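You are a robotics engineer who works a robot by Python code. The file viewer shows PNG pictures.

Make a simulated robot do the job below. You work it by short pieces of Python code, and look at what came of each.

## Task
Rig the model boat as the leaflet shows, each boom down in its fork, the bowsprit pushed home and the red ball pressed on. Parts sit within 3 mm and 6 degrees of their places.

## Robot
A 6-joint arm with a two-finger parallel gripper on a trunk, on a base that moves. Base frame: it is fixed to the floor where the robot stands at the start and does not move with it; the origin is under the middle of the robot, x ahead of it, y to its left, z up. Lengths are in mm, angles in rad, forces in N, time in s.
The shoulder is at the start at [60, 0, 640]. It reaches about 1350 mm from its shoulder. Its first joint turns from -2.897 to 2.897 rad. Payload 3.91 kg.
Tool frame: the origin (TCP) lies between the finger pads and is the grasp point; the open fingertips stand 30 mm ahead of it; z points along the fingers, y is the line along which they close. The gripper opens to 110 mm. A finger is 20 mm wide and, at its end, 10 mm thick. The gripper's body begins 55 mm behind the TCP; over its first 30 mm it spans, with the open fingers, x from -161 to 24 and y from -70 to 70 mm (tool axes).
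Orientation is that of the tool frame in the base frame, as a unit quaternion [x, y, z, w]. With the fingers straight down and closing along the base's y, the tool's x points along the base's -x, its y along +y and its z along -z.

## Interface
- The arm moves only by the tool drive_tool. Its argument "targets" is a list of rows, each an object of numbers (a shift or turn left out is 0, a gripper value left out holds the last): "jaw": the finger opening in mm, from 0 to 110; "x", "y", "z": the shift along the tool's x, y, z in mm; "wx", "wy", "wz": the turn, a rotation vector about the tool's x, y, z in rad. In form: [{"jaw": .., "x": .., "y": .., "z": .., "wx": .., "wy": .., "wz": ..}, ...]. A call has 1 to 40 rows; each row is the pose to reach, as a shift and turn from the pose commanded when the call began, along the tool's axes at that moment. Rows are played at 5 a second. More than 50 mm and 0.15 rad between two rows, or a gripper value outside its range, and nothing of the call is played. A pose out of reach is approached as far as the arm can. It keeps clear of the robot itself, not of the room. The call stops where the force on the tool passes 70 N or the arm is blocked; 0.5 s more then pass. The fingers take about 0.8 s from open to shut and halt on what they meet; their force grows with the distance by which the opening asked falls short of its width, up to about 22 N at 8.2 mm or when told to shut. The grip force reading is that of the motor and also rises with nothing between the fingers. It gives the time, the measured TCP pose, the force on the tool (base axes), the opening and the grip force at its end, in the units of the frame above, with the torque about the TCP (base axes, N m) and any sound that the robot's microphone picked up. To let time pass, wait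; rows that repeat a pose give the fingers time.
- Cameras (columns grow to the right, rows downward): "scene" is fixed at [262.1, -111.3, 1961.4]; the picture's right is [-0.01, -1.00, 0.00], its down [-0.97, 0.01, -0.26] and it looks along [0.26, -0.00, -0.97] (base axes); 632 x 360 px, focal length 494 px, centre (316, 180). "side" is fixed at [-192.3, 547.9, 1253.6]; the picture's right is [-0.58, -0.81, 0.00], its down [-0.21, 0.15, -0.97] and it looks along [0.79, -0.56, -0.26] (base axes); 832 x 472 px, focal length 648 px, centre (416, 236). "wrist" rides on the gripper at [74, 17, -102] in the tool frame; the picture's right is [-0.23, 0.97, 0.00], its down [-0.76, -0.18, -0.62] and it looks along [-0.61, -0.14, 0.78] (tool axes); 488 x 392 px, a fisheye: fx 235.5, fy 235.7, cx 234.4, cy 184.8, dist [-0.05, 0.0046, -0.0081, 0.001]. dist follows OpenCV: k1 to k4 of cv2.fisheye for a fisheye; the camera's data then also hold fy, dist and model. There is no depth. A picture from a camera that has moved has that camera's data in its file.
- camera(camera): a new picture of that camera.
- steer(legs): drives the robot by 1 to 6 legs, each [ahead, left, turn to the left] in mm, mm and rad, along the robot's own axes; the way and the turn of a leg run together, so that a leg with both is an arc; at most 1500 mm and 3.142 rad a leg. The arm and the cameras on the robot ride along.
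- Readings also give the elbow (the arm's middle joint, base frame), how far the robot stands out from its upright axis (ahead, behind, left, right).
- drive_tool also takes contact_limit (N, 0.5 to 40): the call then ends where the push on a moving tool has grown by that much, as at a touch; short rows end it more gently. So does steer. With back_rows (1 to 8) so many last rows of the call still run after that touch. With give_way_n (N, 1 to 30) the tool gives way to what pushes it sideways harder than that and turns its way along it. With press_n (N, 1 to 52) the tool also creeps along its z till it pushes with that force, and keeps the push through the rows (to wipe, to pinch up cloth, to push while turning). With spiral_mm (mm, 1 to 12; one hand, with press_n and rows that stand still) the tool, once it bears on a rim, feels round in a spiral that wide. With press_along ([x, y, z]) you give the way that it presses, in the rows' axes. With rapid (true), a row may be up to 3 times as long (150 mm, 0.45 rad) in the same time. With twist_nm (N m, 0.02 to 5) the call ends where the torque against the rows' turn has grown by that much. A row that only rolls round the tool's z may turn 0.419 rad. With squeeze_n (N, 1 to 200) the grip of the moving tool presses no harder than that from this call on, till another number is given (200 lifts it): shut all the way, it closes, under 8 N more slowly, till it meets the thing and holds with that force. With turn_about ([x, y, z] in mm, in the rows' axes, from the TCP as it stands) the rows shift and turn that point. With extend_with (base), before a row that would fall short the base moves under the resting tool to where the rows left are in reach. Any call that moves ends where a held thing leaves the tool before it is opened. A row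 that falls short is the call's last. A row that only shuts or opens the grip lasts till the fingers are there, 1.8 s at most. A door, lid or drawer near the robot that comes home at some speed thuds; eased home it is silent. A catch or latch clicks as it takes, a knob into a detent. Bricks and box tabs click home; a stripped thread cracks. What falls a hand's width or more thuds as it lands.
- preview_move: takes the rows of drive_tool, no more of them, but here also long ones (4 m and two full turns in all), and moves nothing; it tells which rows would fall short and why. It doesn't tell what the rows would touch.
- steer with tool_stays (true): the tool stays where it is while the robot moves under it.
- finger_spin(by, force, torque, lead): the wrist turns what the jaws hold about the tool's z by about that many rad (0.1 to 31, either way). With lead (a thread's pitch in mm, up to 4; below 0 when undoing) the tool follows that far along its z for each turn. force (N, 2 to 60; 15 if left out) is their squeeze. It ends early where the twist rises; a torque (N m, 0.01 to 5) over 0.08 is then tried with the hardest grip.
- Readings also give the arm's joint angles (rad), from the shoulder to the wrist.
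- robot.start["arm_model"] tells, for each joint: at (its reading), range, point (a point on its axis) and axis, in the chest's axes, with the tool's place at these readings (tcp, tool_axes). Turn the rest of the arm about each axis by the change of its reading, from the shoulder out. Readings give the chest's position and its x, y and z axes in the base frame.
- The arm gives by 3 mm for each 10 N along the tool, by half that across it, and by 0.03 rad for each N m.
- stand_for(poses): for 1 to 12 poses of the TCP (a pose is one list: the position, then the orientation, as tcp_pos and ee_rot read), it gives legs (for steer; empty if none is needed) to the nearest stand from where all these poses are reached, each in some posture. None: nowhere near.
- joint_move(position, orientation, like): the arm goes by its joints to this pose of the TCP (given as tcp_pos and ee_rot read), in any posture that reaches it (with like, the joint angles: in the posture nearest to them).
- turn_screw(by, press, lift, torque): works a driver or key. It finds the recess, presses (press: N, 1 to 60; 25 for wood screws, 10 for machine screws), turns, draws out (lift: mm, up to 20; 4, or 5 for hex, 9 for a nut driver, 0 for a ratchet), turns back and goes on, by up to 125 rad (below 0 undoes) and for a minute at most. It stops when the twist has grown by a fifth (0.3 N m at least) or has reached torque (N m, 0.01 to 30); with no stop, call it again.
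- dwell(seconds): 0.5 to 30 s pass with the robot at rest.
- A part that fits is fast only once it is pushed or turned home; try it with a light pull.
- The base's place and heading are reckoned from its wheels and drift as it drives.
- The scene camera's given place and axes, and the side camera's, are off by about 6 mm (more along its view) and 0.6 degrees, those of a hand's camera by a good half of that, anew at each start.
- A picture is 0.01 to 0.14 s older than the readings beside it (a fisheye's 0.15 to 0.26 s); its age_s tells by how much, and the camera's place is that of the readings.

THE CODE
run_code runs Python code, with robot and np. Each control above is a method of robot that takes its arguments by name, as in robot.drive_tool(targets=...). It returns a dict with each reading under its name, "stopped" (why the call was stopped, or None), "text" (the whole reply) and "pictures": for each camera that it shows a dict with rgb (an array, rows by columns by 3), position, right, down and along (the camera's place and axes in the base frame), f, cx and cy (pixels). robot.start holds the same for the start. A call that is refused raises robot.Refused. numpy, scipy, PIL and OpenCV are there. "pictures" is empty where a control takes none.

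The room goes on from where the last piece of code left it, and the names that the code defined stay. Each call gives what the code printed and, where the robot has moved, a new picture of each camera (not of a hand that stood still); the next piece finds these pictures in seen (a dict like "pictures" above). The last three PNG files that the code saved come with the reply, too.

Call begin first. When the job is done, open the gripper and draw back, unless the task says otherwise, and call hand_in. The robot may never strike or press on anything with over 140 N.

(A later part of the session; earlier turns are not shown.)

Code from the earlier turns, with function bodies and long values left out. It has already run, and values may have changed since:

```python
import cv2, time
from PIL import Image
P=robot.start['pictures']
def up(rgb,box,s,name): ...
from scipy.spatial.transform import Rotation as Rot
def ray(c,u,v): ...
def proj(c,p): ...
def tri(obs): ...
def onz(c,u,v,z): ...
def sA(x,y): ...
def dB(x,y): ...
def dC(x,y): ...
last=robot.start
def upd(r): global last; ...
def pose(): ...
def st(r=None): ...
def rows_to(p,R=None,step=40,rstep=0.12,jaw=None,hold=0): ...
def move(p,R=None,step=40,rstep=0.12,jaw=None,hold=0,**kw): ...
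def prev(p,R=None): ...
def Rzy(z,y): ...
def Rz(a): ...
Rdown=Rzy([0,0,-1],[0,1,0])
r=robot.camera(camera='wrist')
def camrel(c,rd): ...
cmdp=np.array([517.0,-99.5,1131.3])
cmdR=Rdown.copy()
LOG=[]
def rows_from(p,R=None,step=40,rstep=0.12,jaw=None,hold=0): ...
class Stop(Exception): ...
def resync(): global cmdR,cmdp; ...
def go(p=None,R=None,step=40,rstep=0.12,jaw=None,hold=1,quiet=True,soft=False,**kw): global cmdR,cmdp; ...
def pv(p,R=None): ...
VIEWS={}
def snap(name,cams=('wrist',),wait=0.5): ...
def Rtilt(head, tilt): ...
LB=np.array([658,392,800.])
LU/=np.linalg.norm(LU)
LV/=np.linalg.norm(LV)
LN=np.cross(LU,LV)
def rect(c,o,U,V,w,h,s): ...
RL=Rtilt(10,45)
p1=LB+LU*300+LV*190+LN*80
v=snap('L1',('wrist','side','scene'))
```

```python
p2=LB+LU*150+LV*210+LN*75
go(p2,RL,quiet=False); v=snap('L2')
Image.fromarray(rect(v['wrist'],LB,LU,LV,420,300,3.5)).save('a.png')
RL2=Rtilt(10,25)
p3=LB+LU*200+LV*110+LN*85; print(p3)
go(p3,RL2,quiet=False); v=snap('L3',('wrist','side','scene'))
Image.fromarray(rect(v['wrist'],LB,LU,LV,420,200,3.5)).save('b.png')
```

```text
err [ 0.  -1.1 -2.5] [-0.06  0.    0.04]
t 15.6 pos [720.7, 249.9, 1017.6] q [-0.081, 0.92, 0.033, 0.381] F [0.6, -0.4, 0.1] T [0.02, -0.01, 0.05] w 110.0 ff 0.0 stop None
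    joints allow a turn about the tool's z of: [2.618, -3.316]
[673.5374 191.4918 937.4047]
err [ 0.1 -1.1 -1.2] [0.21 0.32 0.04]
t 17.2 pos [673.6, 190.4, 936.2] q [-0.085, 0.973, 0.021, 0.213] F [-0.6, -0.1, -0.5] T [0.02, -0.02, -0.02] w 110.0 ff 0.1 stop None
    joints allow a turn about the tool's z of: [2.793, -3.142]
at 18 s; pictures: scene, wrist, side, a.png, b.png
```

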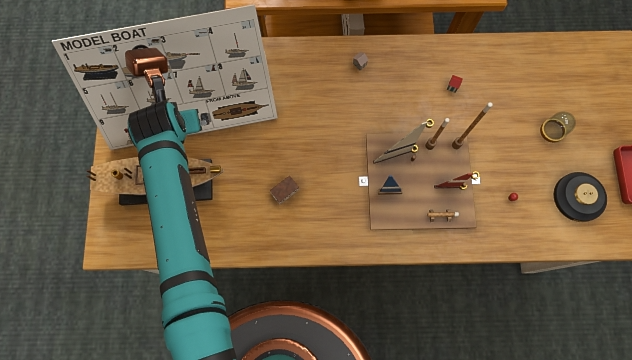

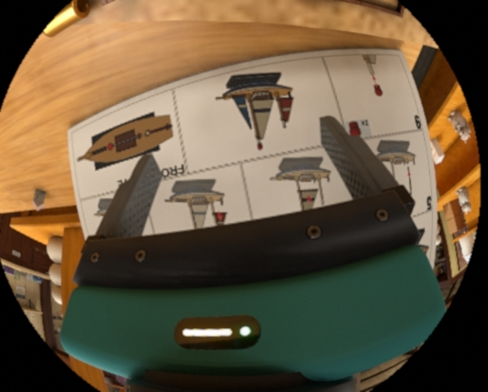

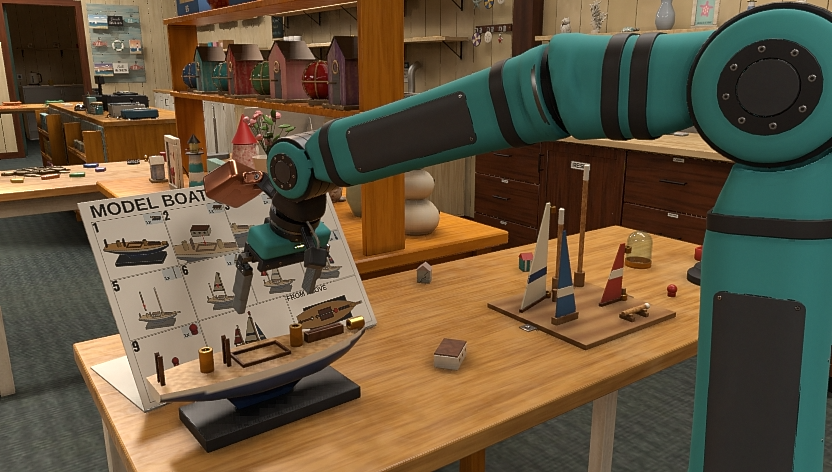

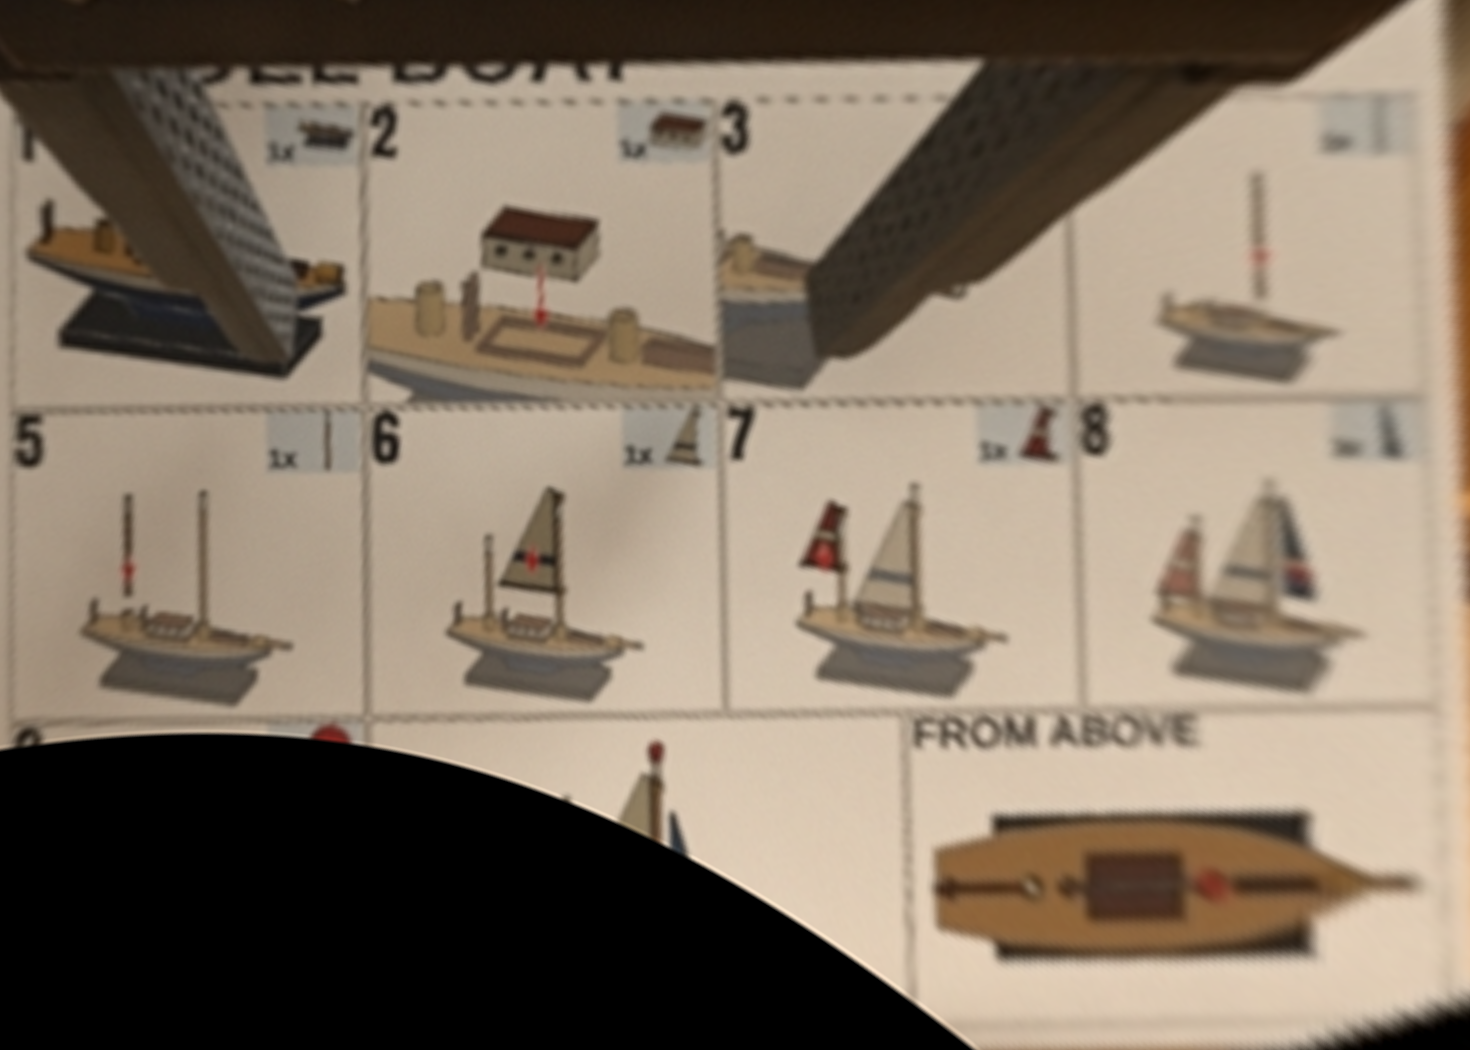

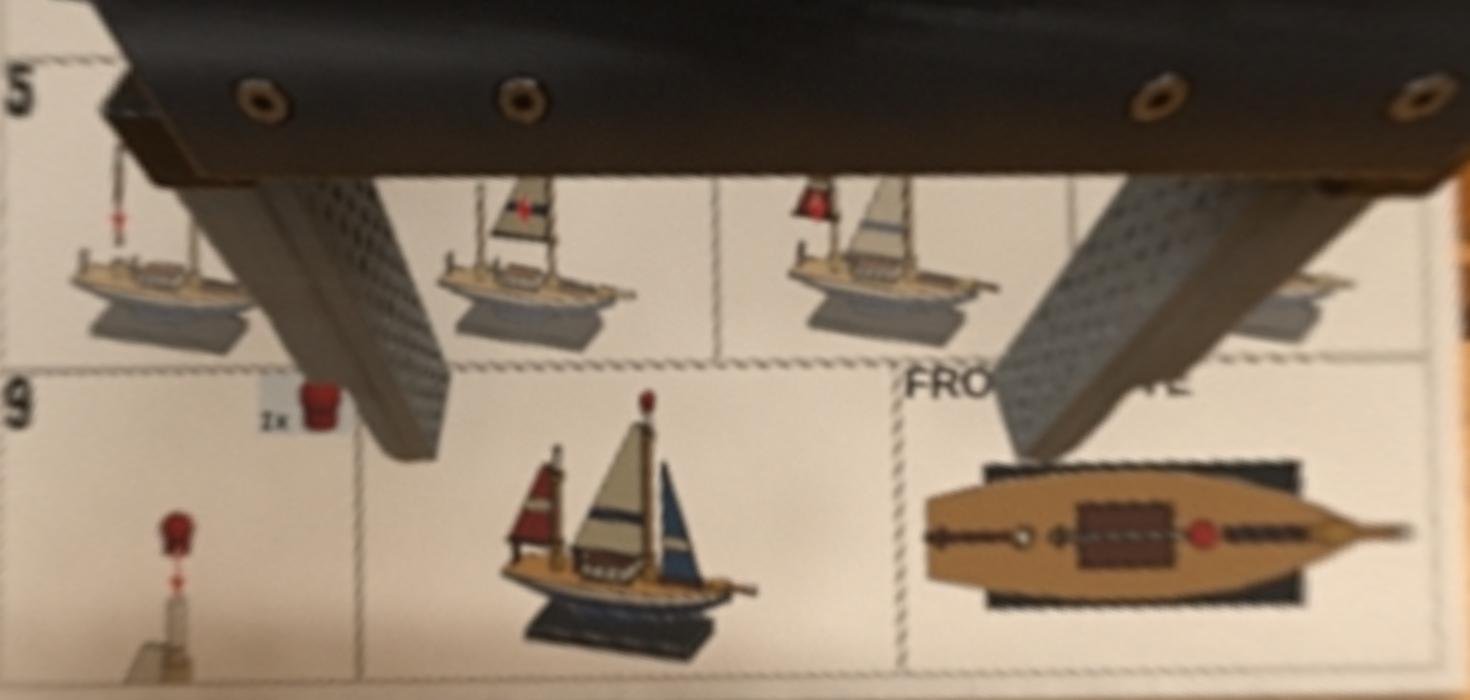

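```python
def boxpts(lo,hi,d=8):
    ax=[np.linspace(a,b,max(2,int(np.ceil((b-a)/d))+1)) for a,b in zip(lo,hi)]
    g=np.stack(np.meshgrid(*ax,indexing='ij'),-1).reshape(-1,3)
    m=np.zeros(len(g),bool)
    for i in range(3): m|=np.isclose(g[:,i],lo[i])|np.isclose(g[:,i],hi[i])
    return g[m]
def handparts(w):
    h=w/2
    return {'fing':np.vstack([boxpts((-10,h,0),(10,h+10,30),3),boxpts((-10,-h-10,0),(10,-h,30),3),boxpts((-12,h,-55),(12,h+16,2),4),boxpts((-12,-h-16,-55),(12,-h,2),4)]),
     'body':boxpts((-25,-70,-112),(25,70,-55),6),
     'cam':boxpts((55,-8,-138),(106,44,-88)),
     'brown':boxpts((-161,-55,-160),(-65,55,-55)),
     'wrist':boxpts((-55,-60,-265),(55,60,-112),12)}
from scipy.spatial import cKDTree
def seg(a,b,d=2):
    a=np.array(a,float);b=np.array(b,float);n=int(np.linalg.norm(b-a)/d)+2
    return a+np.linspace(0,1,n)[:,None]*(b-a)
def poly(vs,d=3):
    vs=[np.array(v,float) for v in vs]
    n=int(max(np.linalg.norm(vs[3]-vs[0]),np.linalg.norm(vs[2]-vs[1]))/d)+2
    return np.vstack([seg(vs[0]+f*(vs[3]-vs[0]),vs[1]+f*(vs[2]-vs[1]),d) for f in np.linspace(0,1,n)])
ENV={}
def setenv(k,pts,r=0):
    if pts is None: ENV.pop(k,None)
    else: ENV[k]=(cKDTree(pts),r)
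setenv('leaflet',poly([LB,LB+420*LU,LB+420*LU+303*LV,LB+303*LV],4),2)
setenv('table',poly([(370,450,798),(370,-1100,798),(1050,-1100,798),(1050,450,798)],6))
setenv('hull',boxpts((528,90,798),(612,395,882),4))
setenv('hullfit',np.vstack([seg((567,331,880),(567,331,900)),seg((573,206,880),(573,206,900)),seg((568,303,880),(568,303,915)),seg((564,388,880),(564,388,915)),seg((574,190,885),(577,100,885))]),11)
setenv('mastT',seg((652,-460,805),(652,-460,1060)),6)
setenv('mastS',seg((654,-396,805),(654,-396,980)),6)
setenv('main',poly([(615,-255,805),(650,-365,805),(650,-365,995),(645,-345,995)]),10)
setenv('jib',poly([(535,-265,805),(535,-325,805),(535,-272,975),(535,-265,975)]),8)
setenv('miz',poly([(545,-400,805),(545,-475,805),(545,-475,925),(545,-455,925)]),10)
setenv('shelf',boxpts((1030,-650,0),(1400,200,2000),30))
def clear(p,R,w=110,skip=(),show=True,thr=40):
    out=[]
    for n,pts in handparts(w).items():
        W=pts@R.T+p
        for k,(t,r) in ENV.items():
            if k in skip: continue
            d=t.query(W,distance_upper_bound=thr+r+1)[0].min()-r
            if d<thr: out.append((round(float(d),1),n,k))
    out.sort()
    if show: print(out[:6])
    return out[0][0] if out else thr
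def clearpath(p,R=None,w=110,skip=(),p0=None,R0=None):
    p0=cmdp if p0 is None else np.array(p0,float); R0=cmdR if R0 is None else R0
    R=R0 if R is None else R; p=np.array(p,float)
    wv=Rot.from_matrix(R0.T@R).as_rotvec()
    n=int(max(np.linalg.norm(p-p0)/15,np.linalg.norm(wv)/0.08))+2
    return min(clear(p0+f*(p-p0),R0@Rot.from_rotvec(f*wv).as_matrix(),w,skip,False) for f in np.linspace(0,1,n))
def sgo(p,R=None,m=12,skip=(),**kw):
    c=clearpath(p,R,max(last['grip_width'],kw.get('jaw',0) or 0),skip)
    assert c>=m,('clearance',c)
    return go(p,R,**kw)
def lookpose(target,R,dist,ang=14):
    # put target 'dist' from the camera, 'ang' deg above the picture centre
    c=np.array([72.3,17,-102.3]); al=np.array([-0.606,-0.141,0.783]); dn=np.array([-0.762,-0.178,-0.622])
    d=al*np.cos(np.radians(ang))-dn*np.sin(np.radians(ang))
    return np.array(target,float)-R@(c+d*dist)
def sheet(names,fn,cam='wrist',box=(0,0,488,250),s=1.6,cols=2):
    ims=[np.array(Image.fromarray(VIEWS[n][cam]['rgb'][box[1]:box[3],box[0]:box[2]]).resize((int((box[2]-box[0])*s),int((box[3]-box[1])*s)),Image.BICUBIC)) for n in names]
    for im,n in zip(ims,names): cv2.putText(im,n,(5,20),0,0.7,(255,255,255),2)
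    while len(ims)%cols: ims.append(ims[0]*0)
    Image.fromarray(np.vstack([np.hstack(ims[i:i+cols]) for i in range(0,len(ims),cols)])).save(fn)
sgo([640,190,1010],Rtilt(0,10))
plan=[('H1',(568,320,890),0,0,210),('H2',(573,200,890),0,-10,200),('H3',(576,130,890),0,10,190),('H4',(576,130,890),60,0,190),('H5',(573,220,890),90,-10,200),('H6',(568,330,890),70,-10,205)]
for n,t,h,ti,d in plan:
    R=Rtilt(h,ti);p=lookpose(t,R,d);print(n,p.round(0),end=' ');clear(p,R)
```

```text
H1 [556. 323. 979.] [(22.9, 'fing', 'hullfit')]
H2 [579. 202. 970.] [(33.6, 'fing', 'hullfit'), (38.3, 'brown', 'leaflet')]
H3 [559. 131. 959.] [(21.0, 'fing', 'hullfit')]
H4 [573. 127. 961.] []
H5 [571. 226. 970.] []
H6 [567. 335. 975.] []
at 19 s; pictures: scene, wrist, side
```

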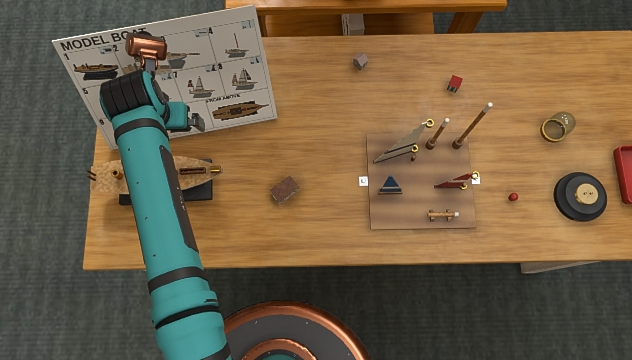

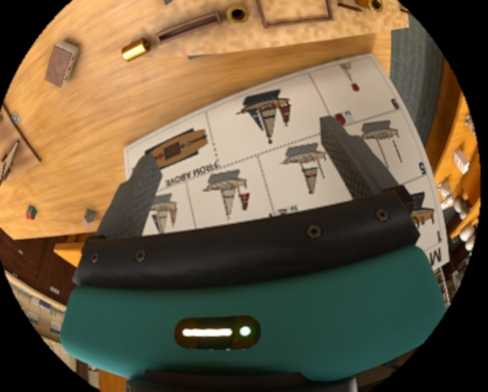

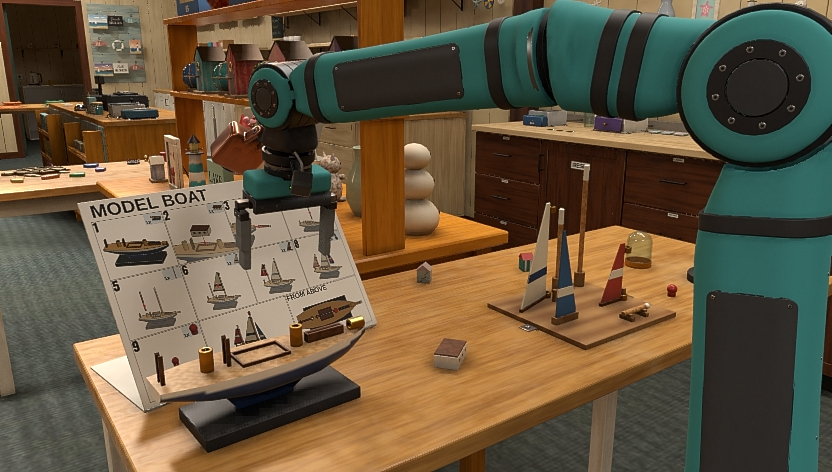

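```python
snap('H0',('wrist','side','scene'))
for n,t,h,ti,d in plan:
    R=Rtilt(h,ti);p=lookpose(t,R,d)
    sgo(p,R); v=snap(n,('wrist','side','scene')); print(n,(v['mp']-v['cmdp']).round(1),np.degrees(Rot.from_matrix(v['mR']@v['cmdR'].T).as_rotvec()).round(2))
sheet(['H1','H2','H3','H4','H5','H6'],'a.png')
```

```text
H1 [ 0.5 -0.7 -0.6] [-0.11  0.   -0.11]
H2 [1.6 0.4 0.8] [-0.24  0.1  -0.09]
H3 [ 0.7 -3.2 -0.4] [ 0.01  0.02 -0.11]
H4 [ 0.3 -0.5  0.3] [-0.1  -0.06  0.  ]
H5 [ 1.3 -0.3  0.4] [-0.3   0.09  0.07]
H6 [ 0.3 -1.3 -0.4] [-0.11  0.15 -0.04]
at 31 s; pictures: scene, wrist, side, a.png
```

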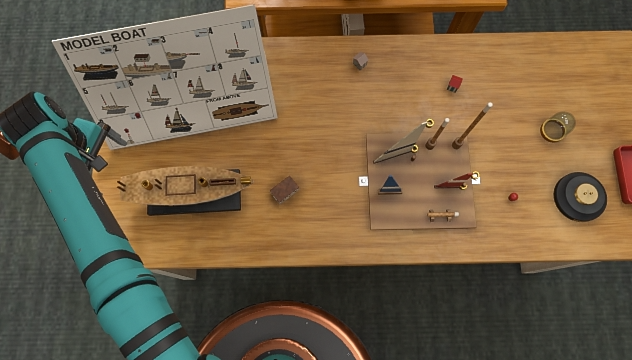

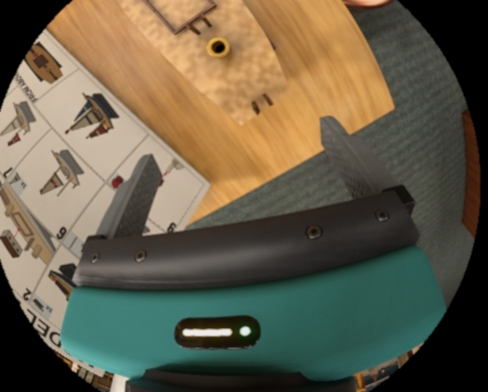

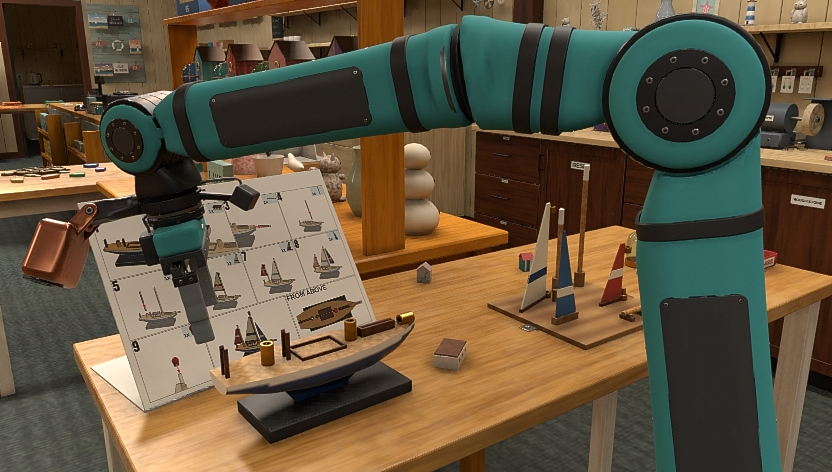

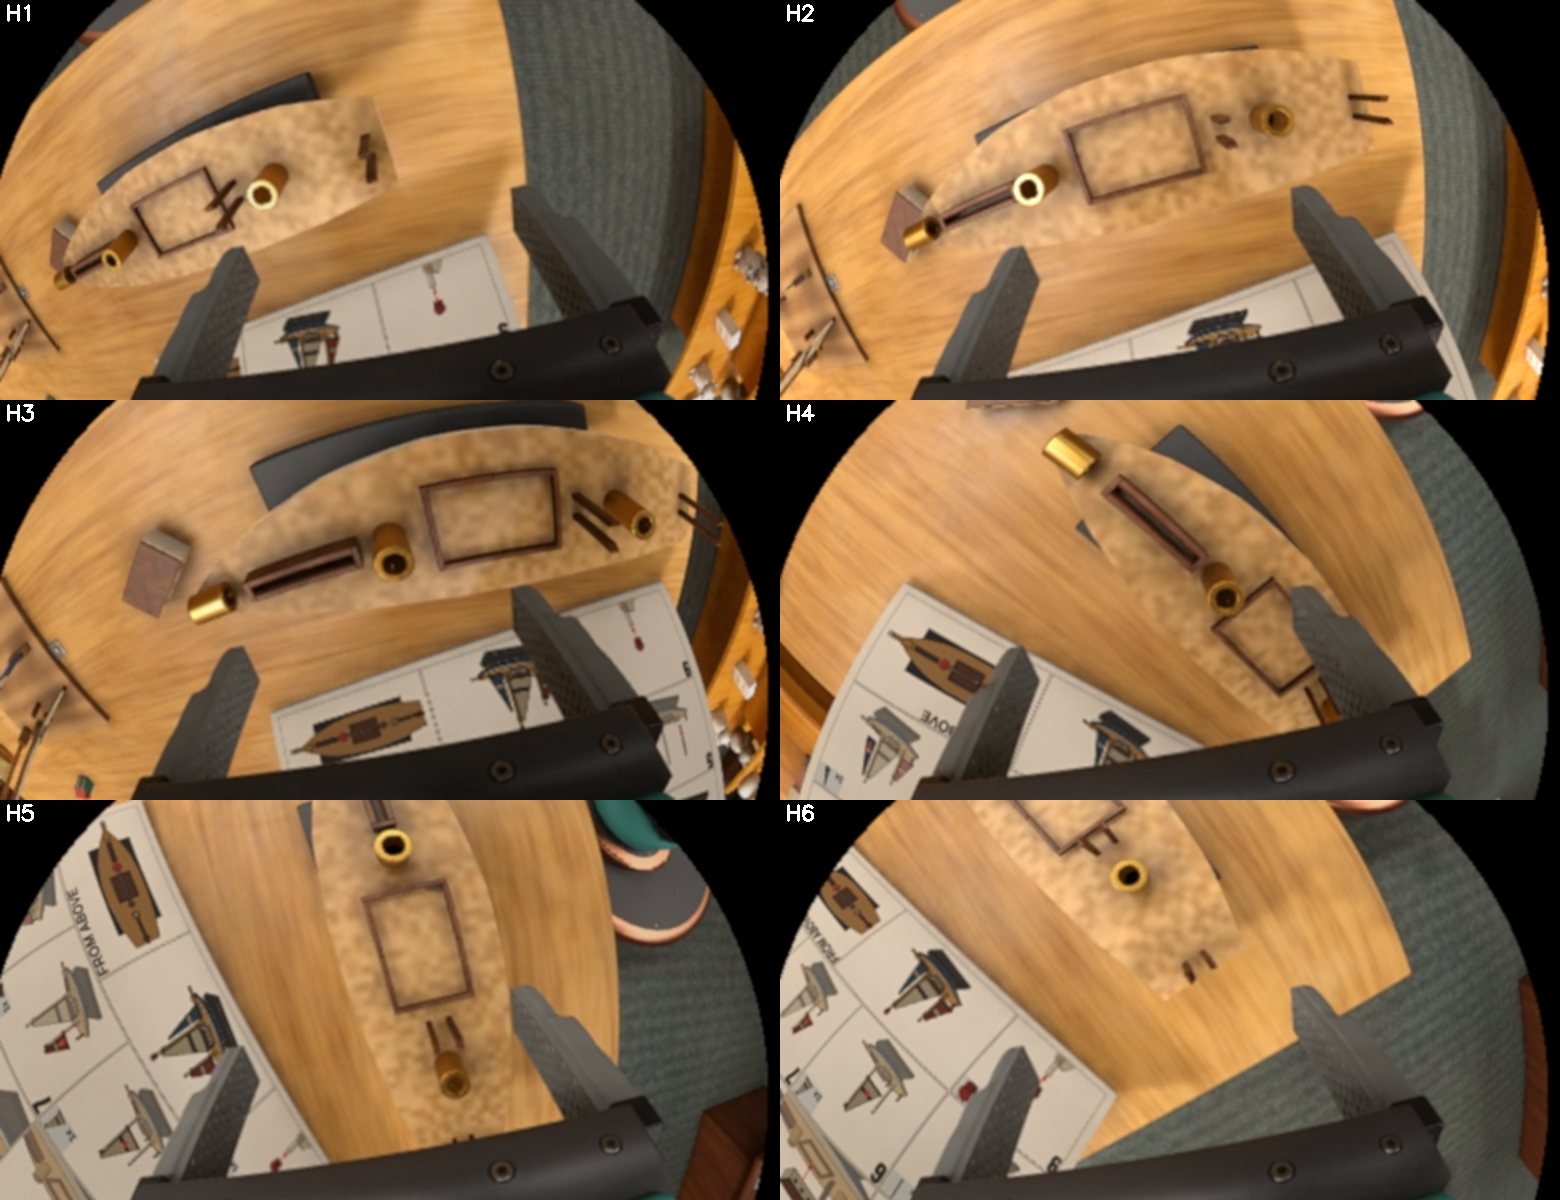

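```python
sheet(['L3','H0','H1','H2','H3','H6'],'a.png',cam='side',box=(100,220,460,460),s=2)
sheet(['L3','H0','H1','H2','H3','H6'],'b.png',cam='scene',box=(40,100,340,260),s=2.4)
for l in LOG[-8:]: print(l[0].round(0),l[4])
print(last['text'])
```

```text
[674. 191. 937.] None
[ 640.  190. 1010.] None
[556. 323. 979.] None
[579. 202. 970.] None
[559. 131. 959.] None
[573. 127. 961.] None
[571. 226. 970.] None
[567. 335. 975.] None
t: 31.0
tcp_pos: [567.7, 333.5, 974.4]
ee_rot: [-0.571, 0.816, -0.05, -0.073]
wrist_force: [-0.7, 0.0, -0.6]
mean force: [0.05, -0.16, -0.32]
wrist_torque: [0.01, -0.01, 0.02]
grip_width: 110.0
finger_force: 0.0
joint angles: [-0.616, 0.07, 0.0, 1.676, -0.099, 1.543, -0.593]
elbow: [131.9, 51.8, 1227.4]
robot x, y, heading: [-2.3, 0.8, -0.003]
stands out: [647.0, 305.0, 520.0, 305.0]
chest position: [60.6, 1.3, 639.3]
chest axes: [[1.0, 0.0001, -0.0029], [-0.0001, 1.0, -0.0014], [0.0029, 0.0014, 1.0]]
at 31 s; pictures: a.png, b.png
```

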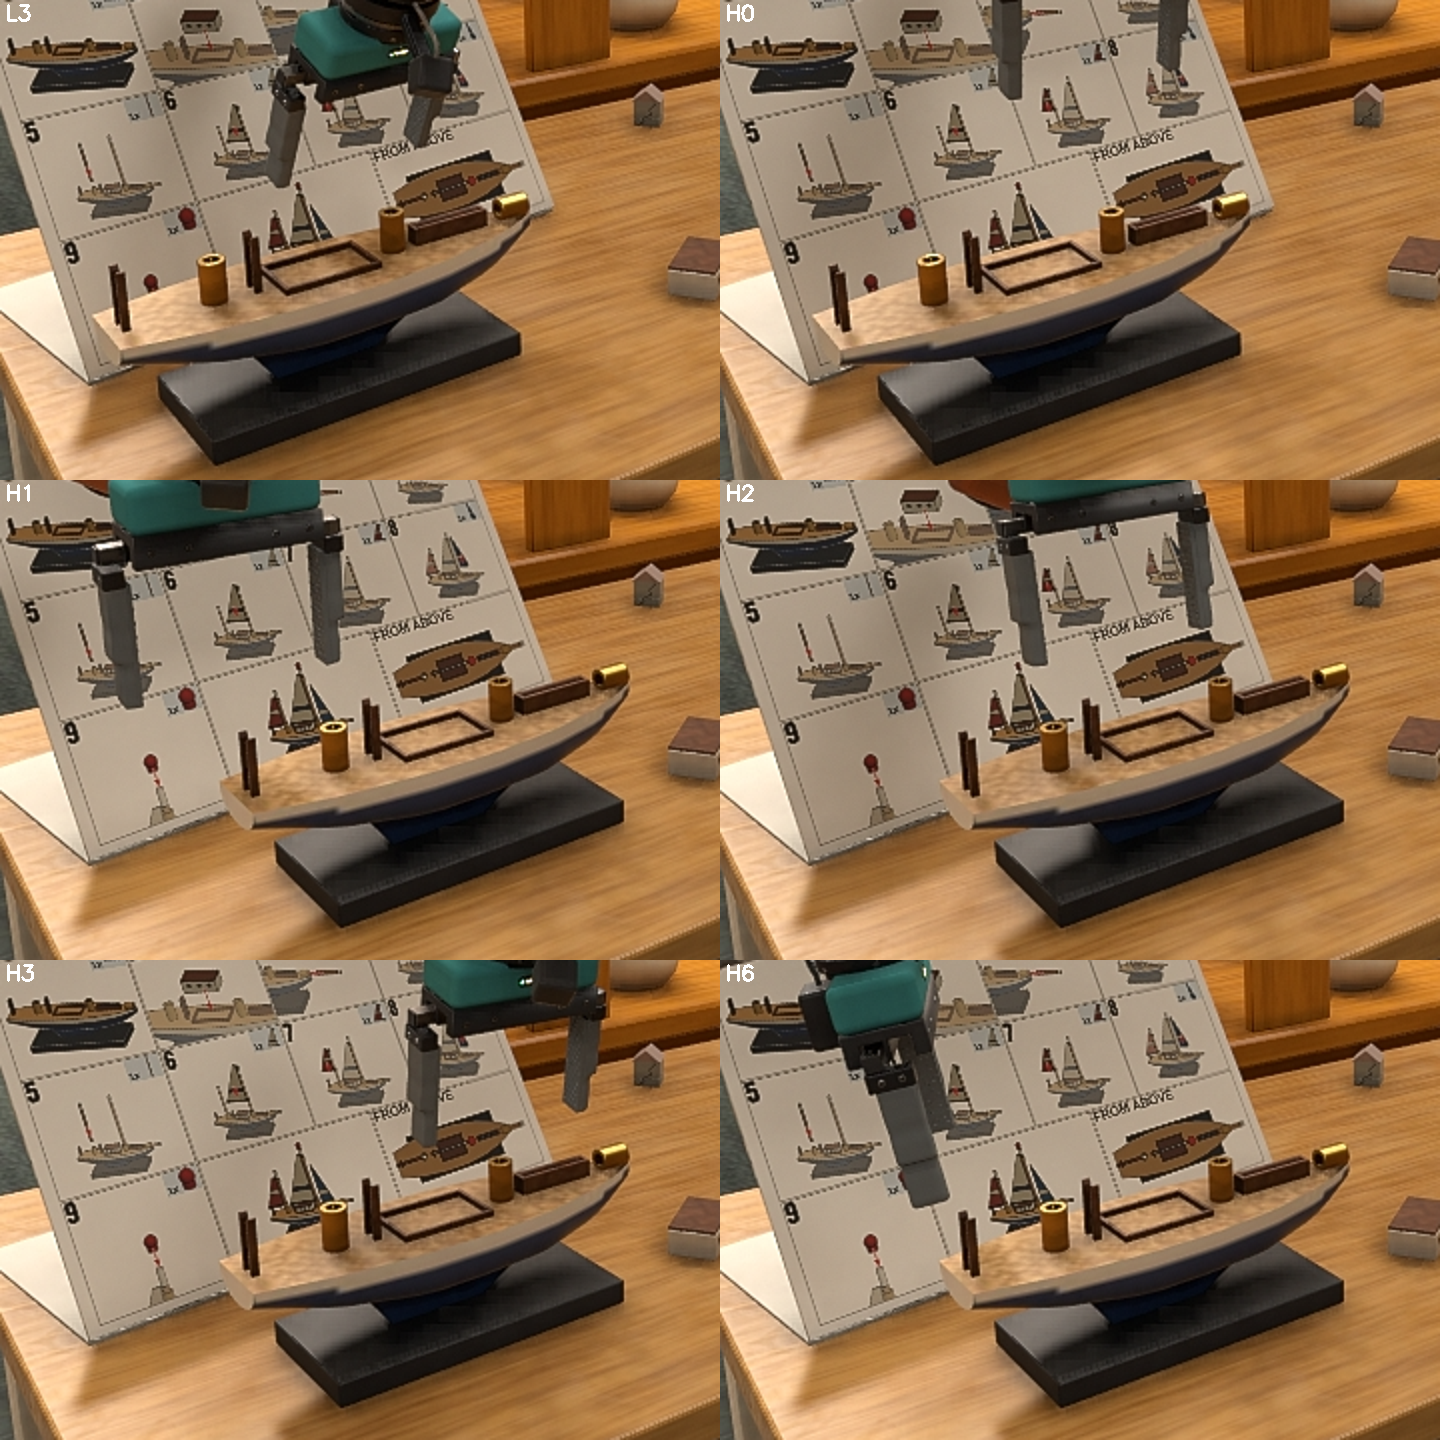

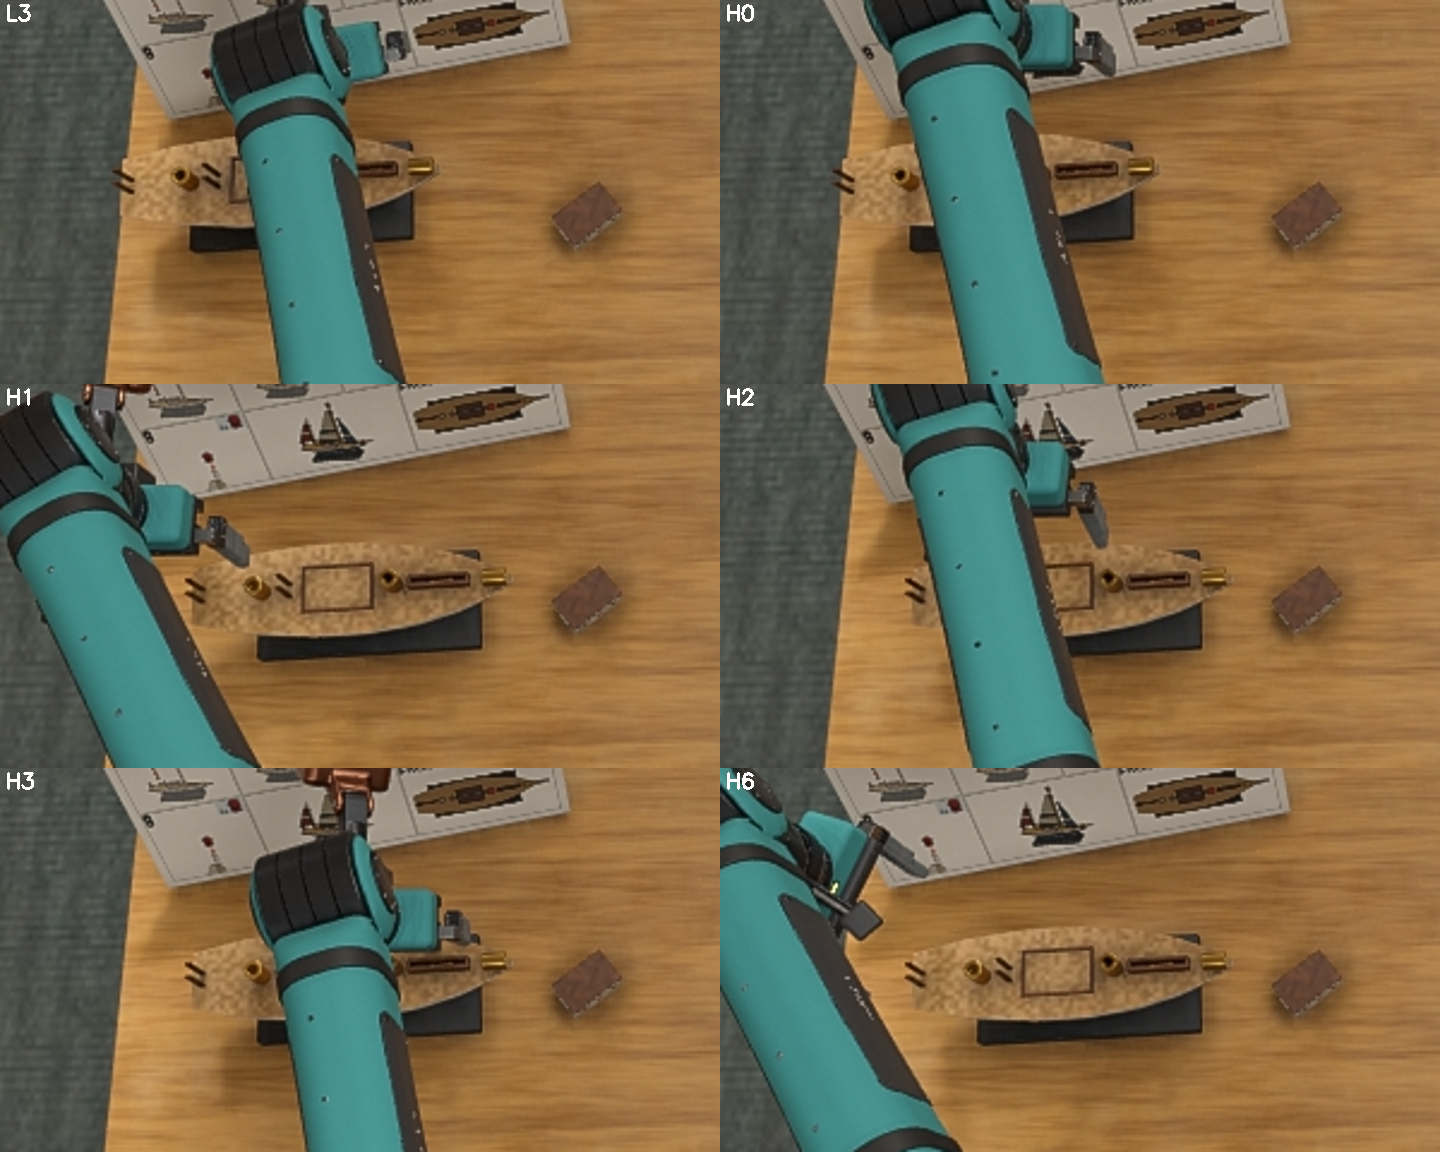

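```python
sh=np.array([-23,-65,0])
setenv('hull',boxpts(np.array((528,90,798))+sh,np.array((612,395,882))+sh,4))
setenv('hullfit',sh+np.vstack([seg((567,331,880),(567,331,900)),seg((573,206,880),(573,206,900)),seg((568,303,880),(568,303,915)),seg((564,388,880),(564,388,915)),seg((574,190,885),(577,100,885))]),11)
setenv('cabin',boxpts((500,-75,798),(570,-5,825),4))
plan=[('H7',(547,220,890),30,0,200),('H8',(550,130,890),0,-15,190),('H9',(550,60,890),-30,10,190),('H10',(553,30,890),90,30,190),('C1',(535,-40,820),0,0,220),('C2',(535,-60,820),-60,10,220),
('B1',(540,-300,860),-60,20,300),('B2',(540,-330,860),0,30,270),('B3',(480,-430,820),0,0,230),('B4',(550,-460,860),20,35,260),('B5',(530,-570,810),0,0,220),('B6',(600,-450,900),60,30,300)]
for n,t,h,ti,d in plan:
    R=Rtilt(h,ti);p=lookpose(t,R,d);print(n,p.round(0),end=' ');clear(p,R)
```

```text
H7 [539. 217. 970.] [(33.3, 'fing', 'hullfit')]
H8 [564. 131. 959.] [(33.7, 'fing', 'hullfit')]
H9 [536.  69. 959.] [(22.9, 'fing', 'hullfit')]
H10 [552.  -9. 949.] []
C1 [518. -36. 918.] [(6.0, 'fing', 'hull'), (15.5, 'fing', 'hullfit')]
C2 [522. -29. 914.] [(17.8, 'fing', 'hull'), (22.9, 'fing', 'hullfit')]
B1 [ 498. -204. 1004.] []
B2 [ 436. -322.  966.] []
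B3 [ 459. -425.  927.] [(19.9, 'brown', 'main'), (25.7, 'brown', 'mastT'), (27.7, 'brown', 'mastS')]
B4 [ 450. -489.  951.] []
B5 [ 513. -566.  908.] [(18.2, 'fing', 'miz'), (34.0, 'body', 'miz')]
B6 [ 527. -555. 1023.] []
at 31 s; pictures: none, as the robot has not moved
```

```python
def visit(plan,via=0,m=15):
    for n,t,h,ti,d in plan:
        R=Rtilt(h,ti);p=lookpose(t,R,d)
        if clearpath(p,R)<m:
            z=max(cmdp[2],p[2])
            for dz in (30,60,100,150,200):
                a=np.array([cmdp[0],cmdp[1],z+dz]);b=np.array([p[0],p[1],z+dz])
                if min(clearpath(a),clearpath(b,R,p0=a),clearpath(p,R,p0=b,R0=R))>=m: break
            else: raise Exception('no path '+n)
            sgo(a);sgo(b,R)
        sgo(p,R); v=snap(n,('wrist','side','scene')); print(n,(v['mp']-v['cmdp']).round(1),np.degrees(Rot.from_matrix(v['mR']@v['cmdR'].T).as_rotvec()).round(2))
plan=[('H7',(547,220,890),30,0,200),('H8',(550,130,890),0,-15,190),('H9',(550,60,890),-30,10,190),('H10',(553,30,890),90,30,190),('C1',(535,-60,820),40,0,230),('C2',(535,-60,820),-60,10,230)]
visit(plan)
sheet([a[0] for a in plan],'a.png')
```

```text
H7 [-0.7 -0.6 -0.1] [-0.03  0.11  0.02]
H8 [ 0.7 -2.2 -0.2] [0.   0.06 0.  ]
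H9 [-0.1 -0.1  1. ] [-0.02  0.15  0.11]
H10 [ 0.3 -0.7 -1.2] [-0.08 -0.04 -0.18]
C1 [-0.3 -0.2 -0.5] [-0.11 -0.04  0.13]
C2 [-0.   0.5 -0.2] [-0.17  0.03  0.02]
at 53 s; pictures: scene, wrist, side, a.png
```

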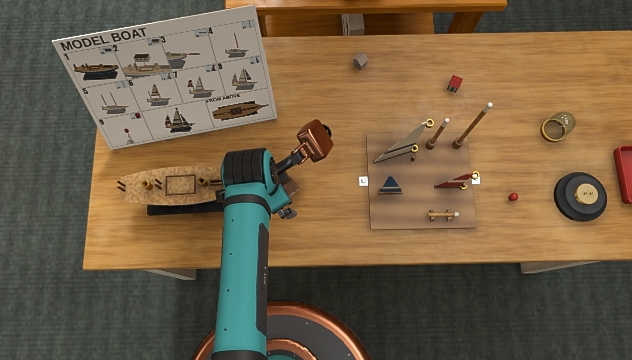

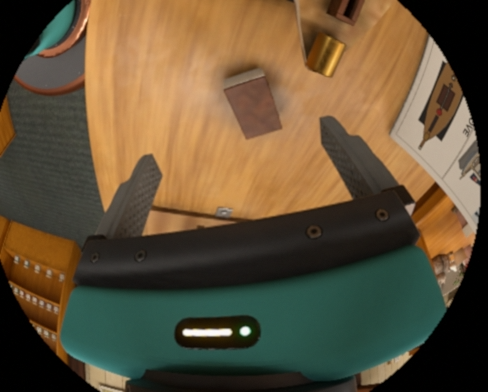

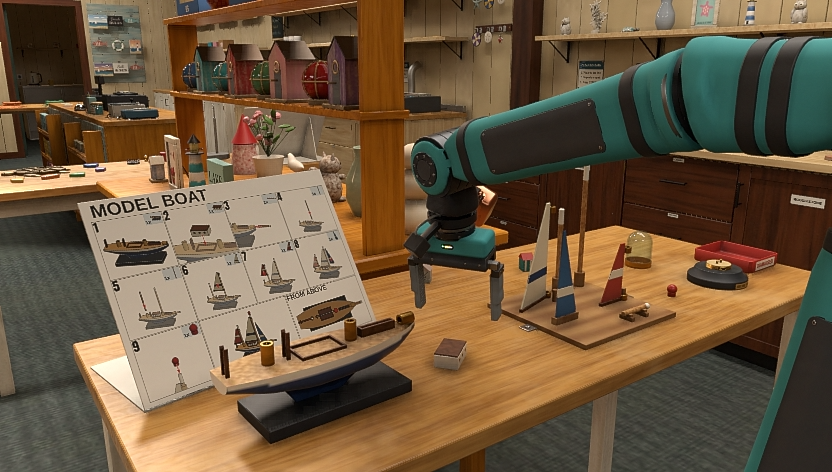

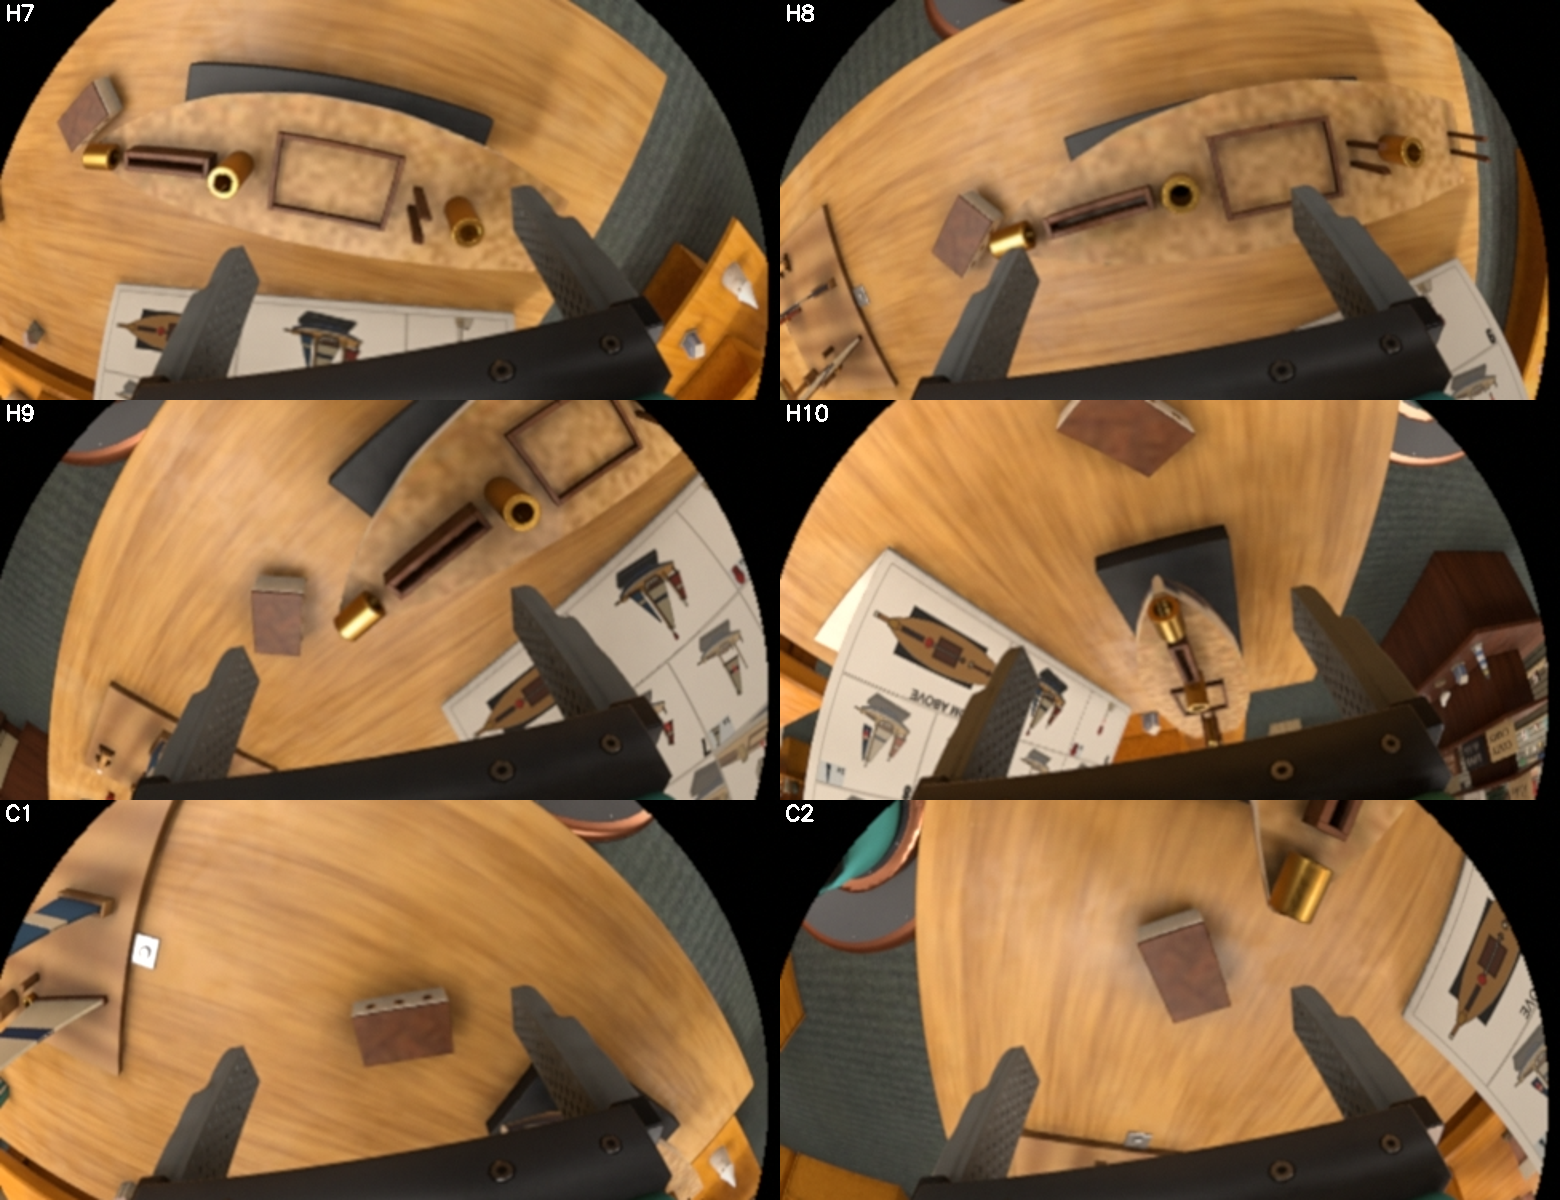

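```python
plan=[('B1',(540,-300,860),-60,20,300),('B2',(540,-330,860),0,30,270),('B3',(470,-430,820),0,15,235),('B4',(550,-460,860),20,35,260),('B5',(520,-590,810),-20,10,230),('B6',(600,-450,900),60,30,300)]
visit(plan)
sheet([a[0] for a in plan],'a.png')
```

```text
B1 [ 0.9 -0.8 -0.5] [-0.17  0.02  0.13]
B2 [ 1.5 -1.1 -0.3] [ 0.28  0.09 -0.16]
B3 [0.8 1.5 0.7] [-0.11  0.07 -0.01]
B4 [ 0.1 -0.4  0.1] [-0.    0.01 -0.07]
B5 [ 1.3 -0.6 -0.4] [-0.2   0.13  0.09]
B6 [ 1.2 -0.2 -0.9] [-0.03  0.02 -0.13]
at 68 s; pictures: scene, wrist, side, a.png
```

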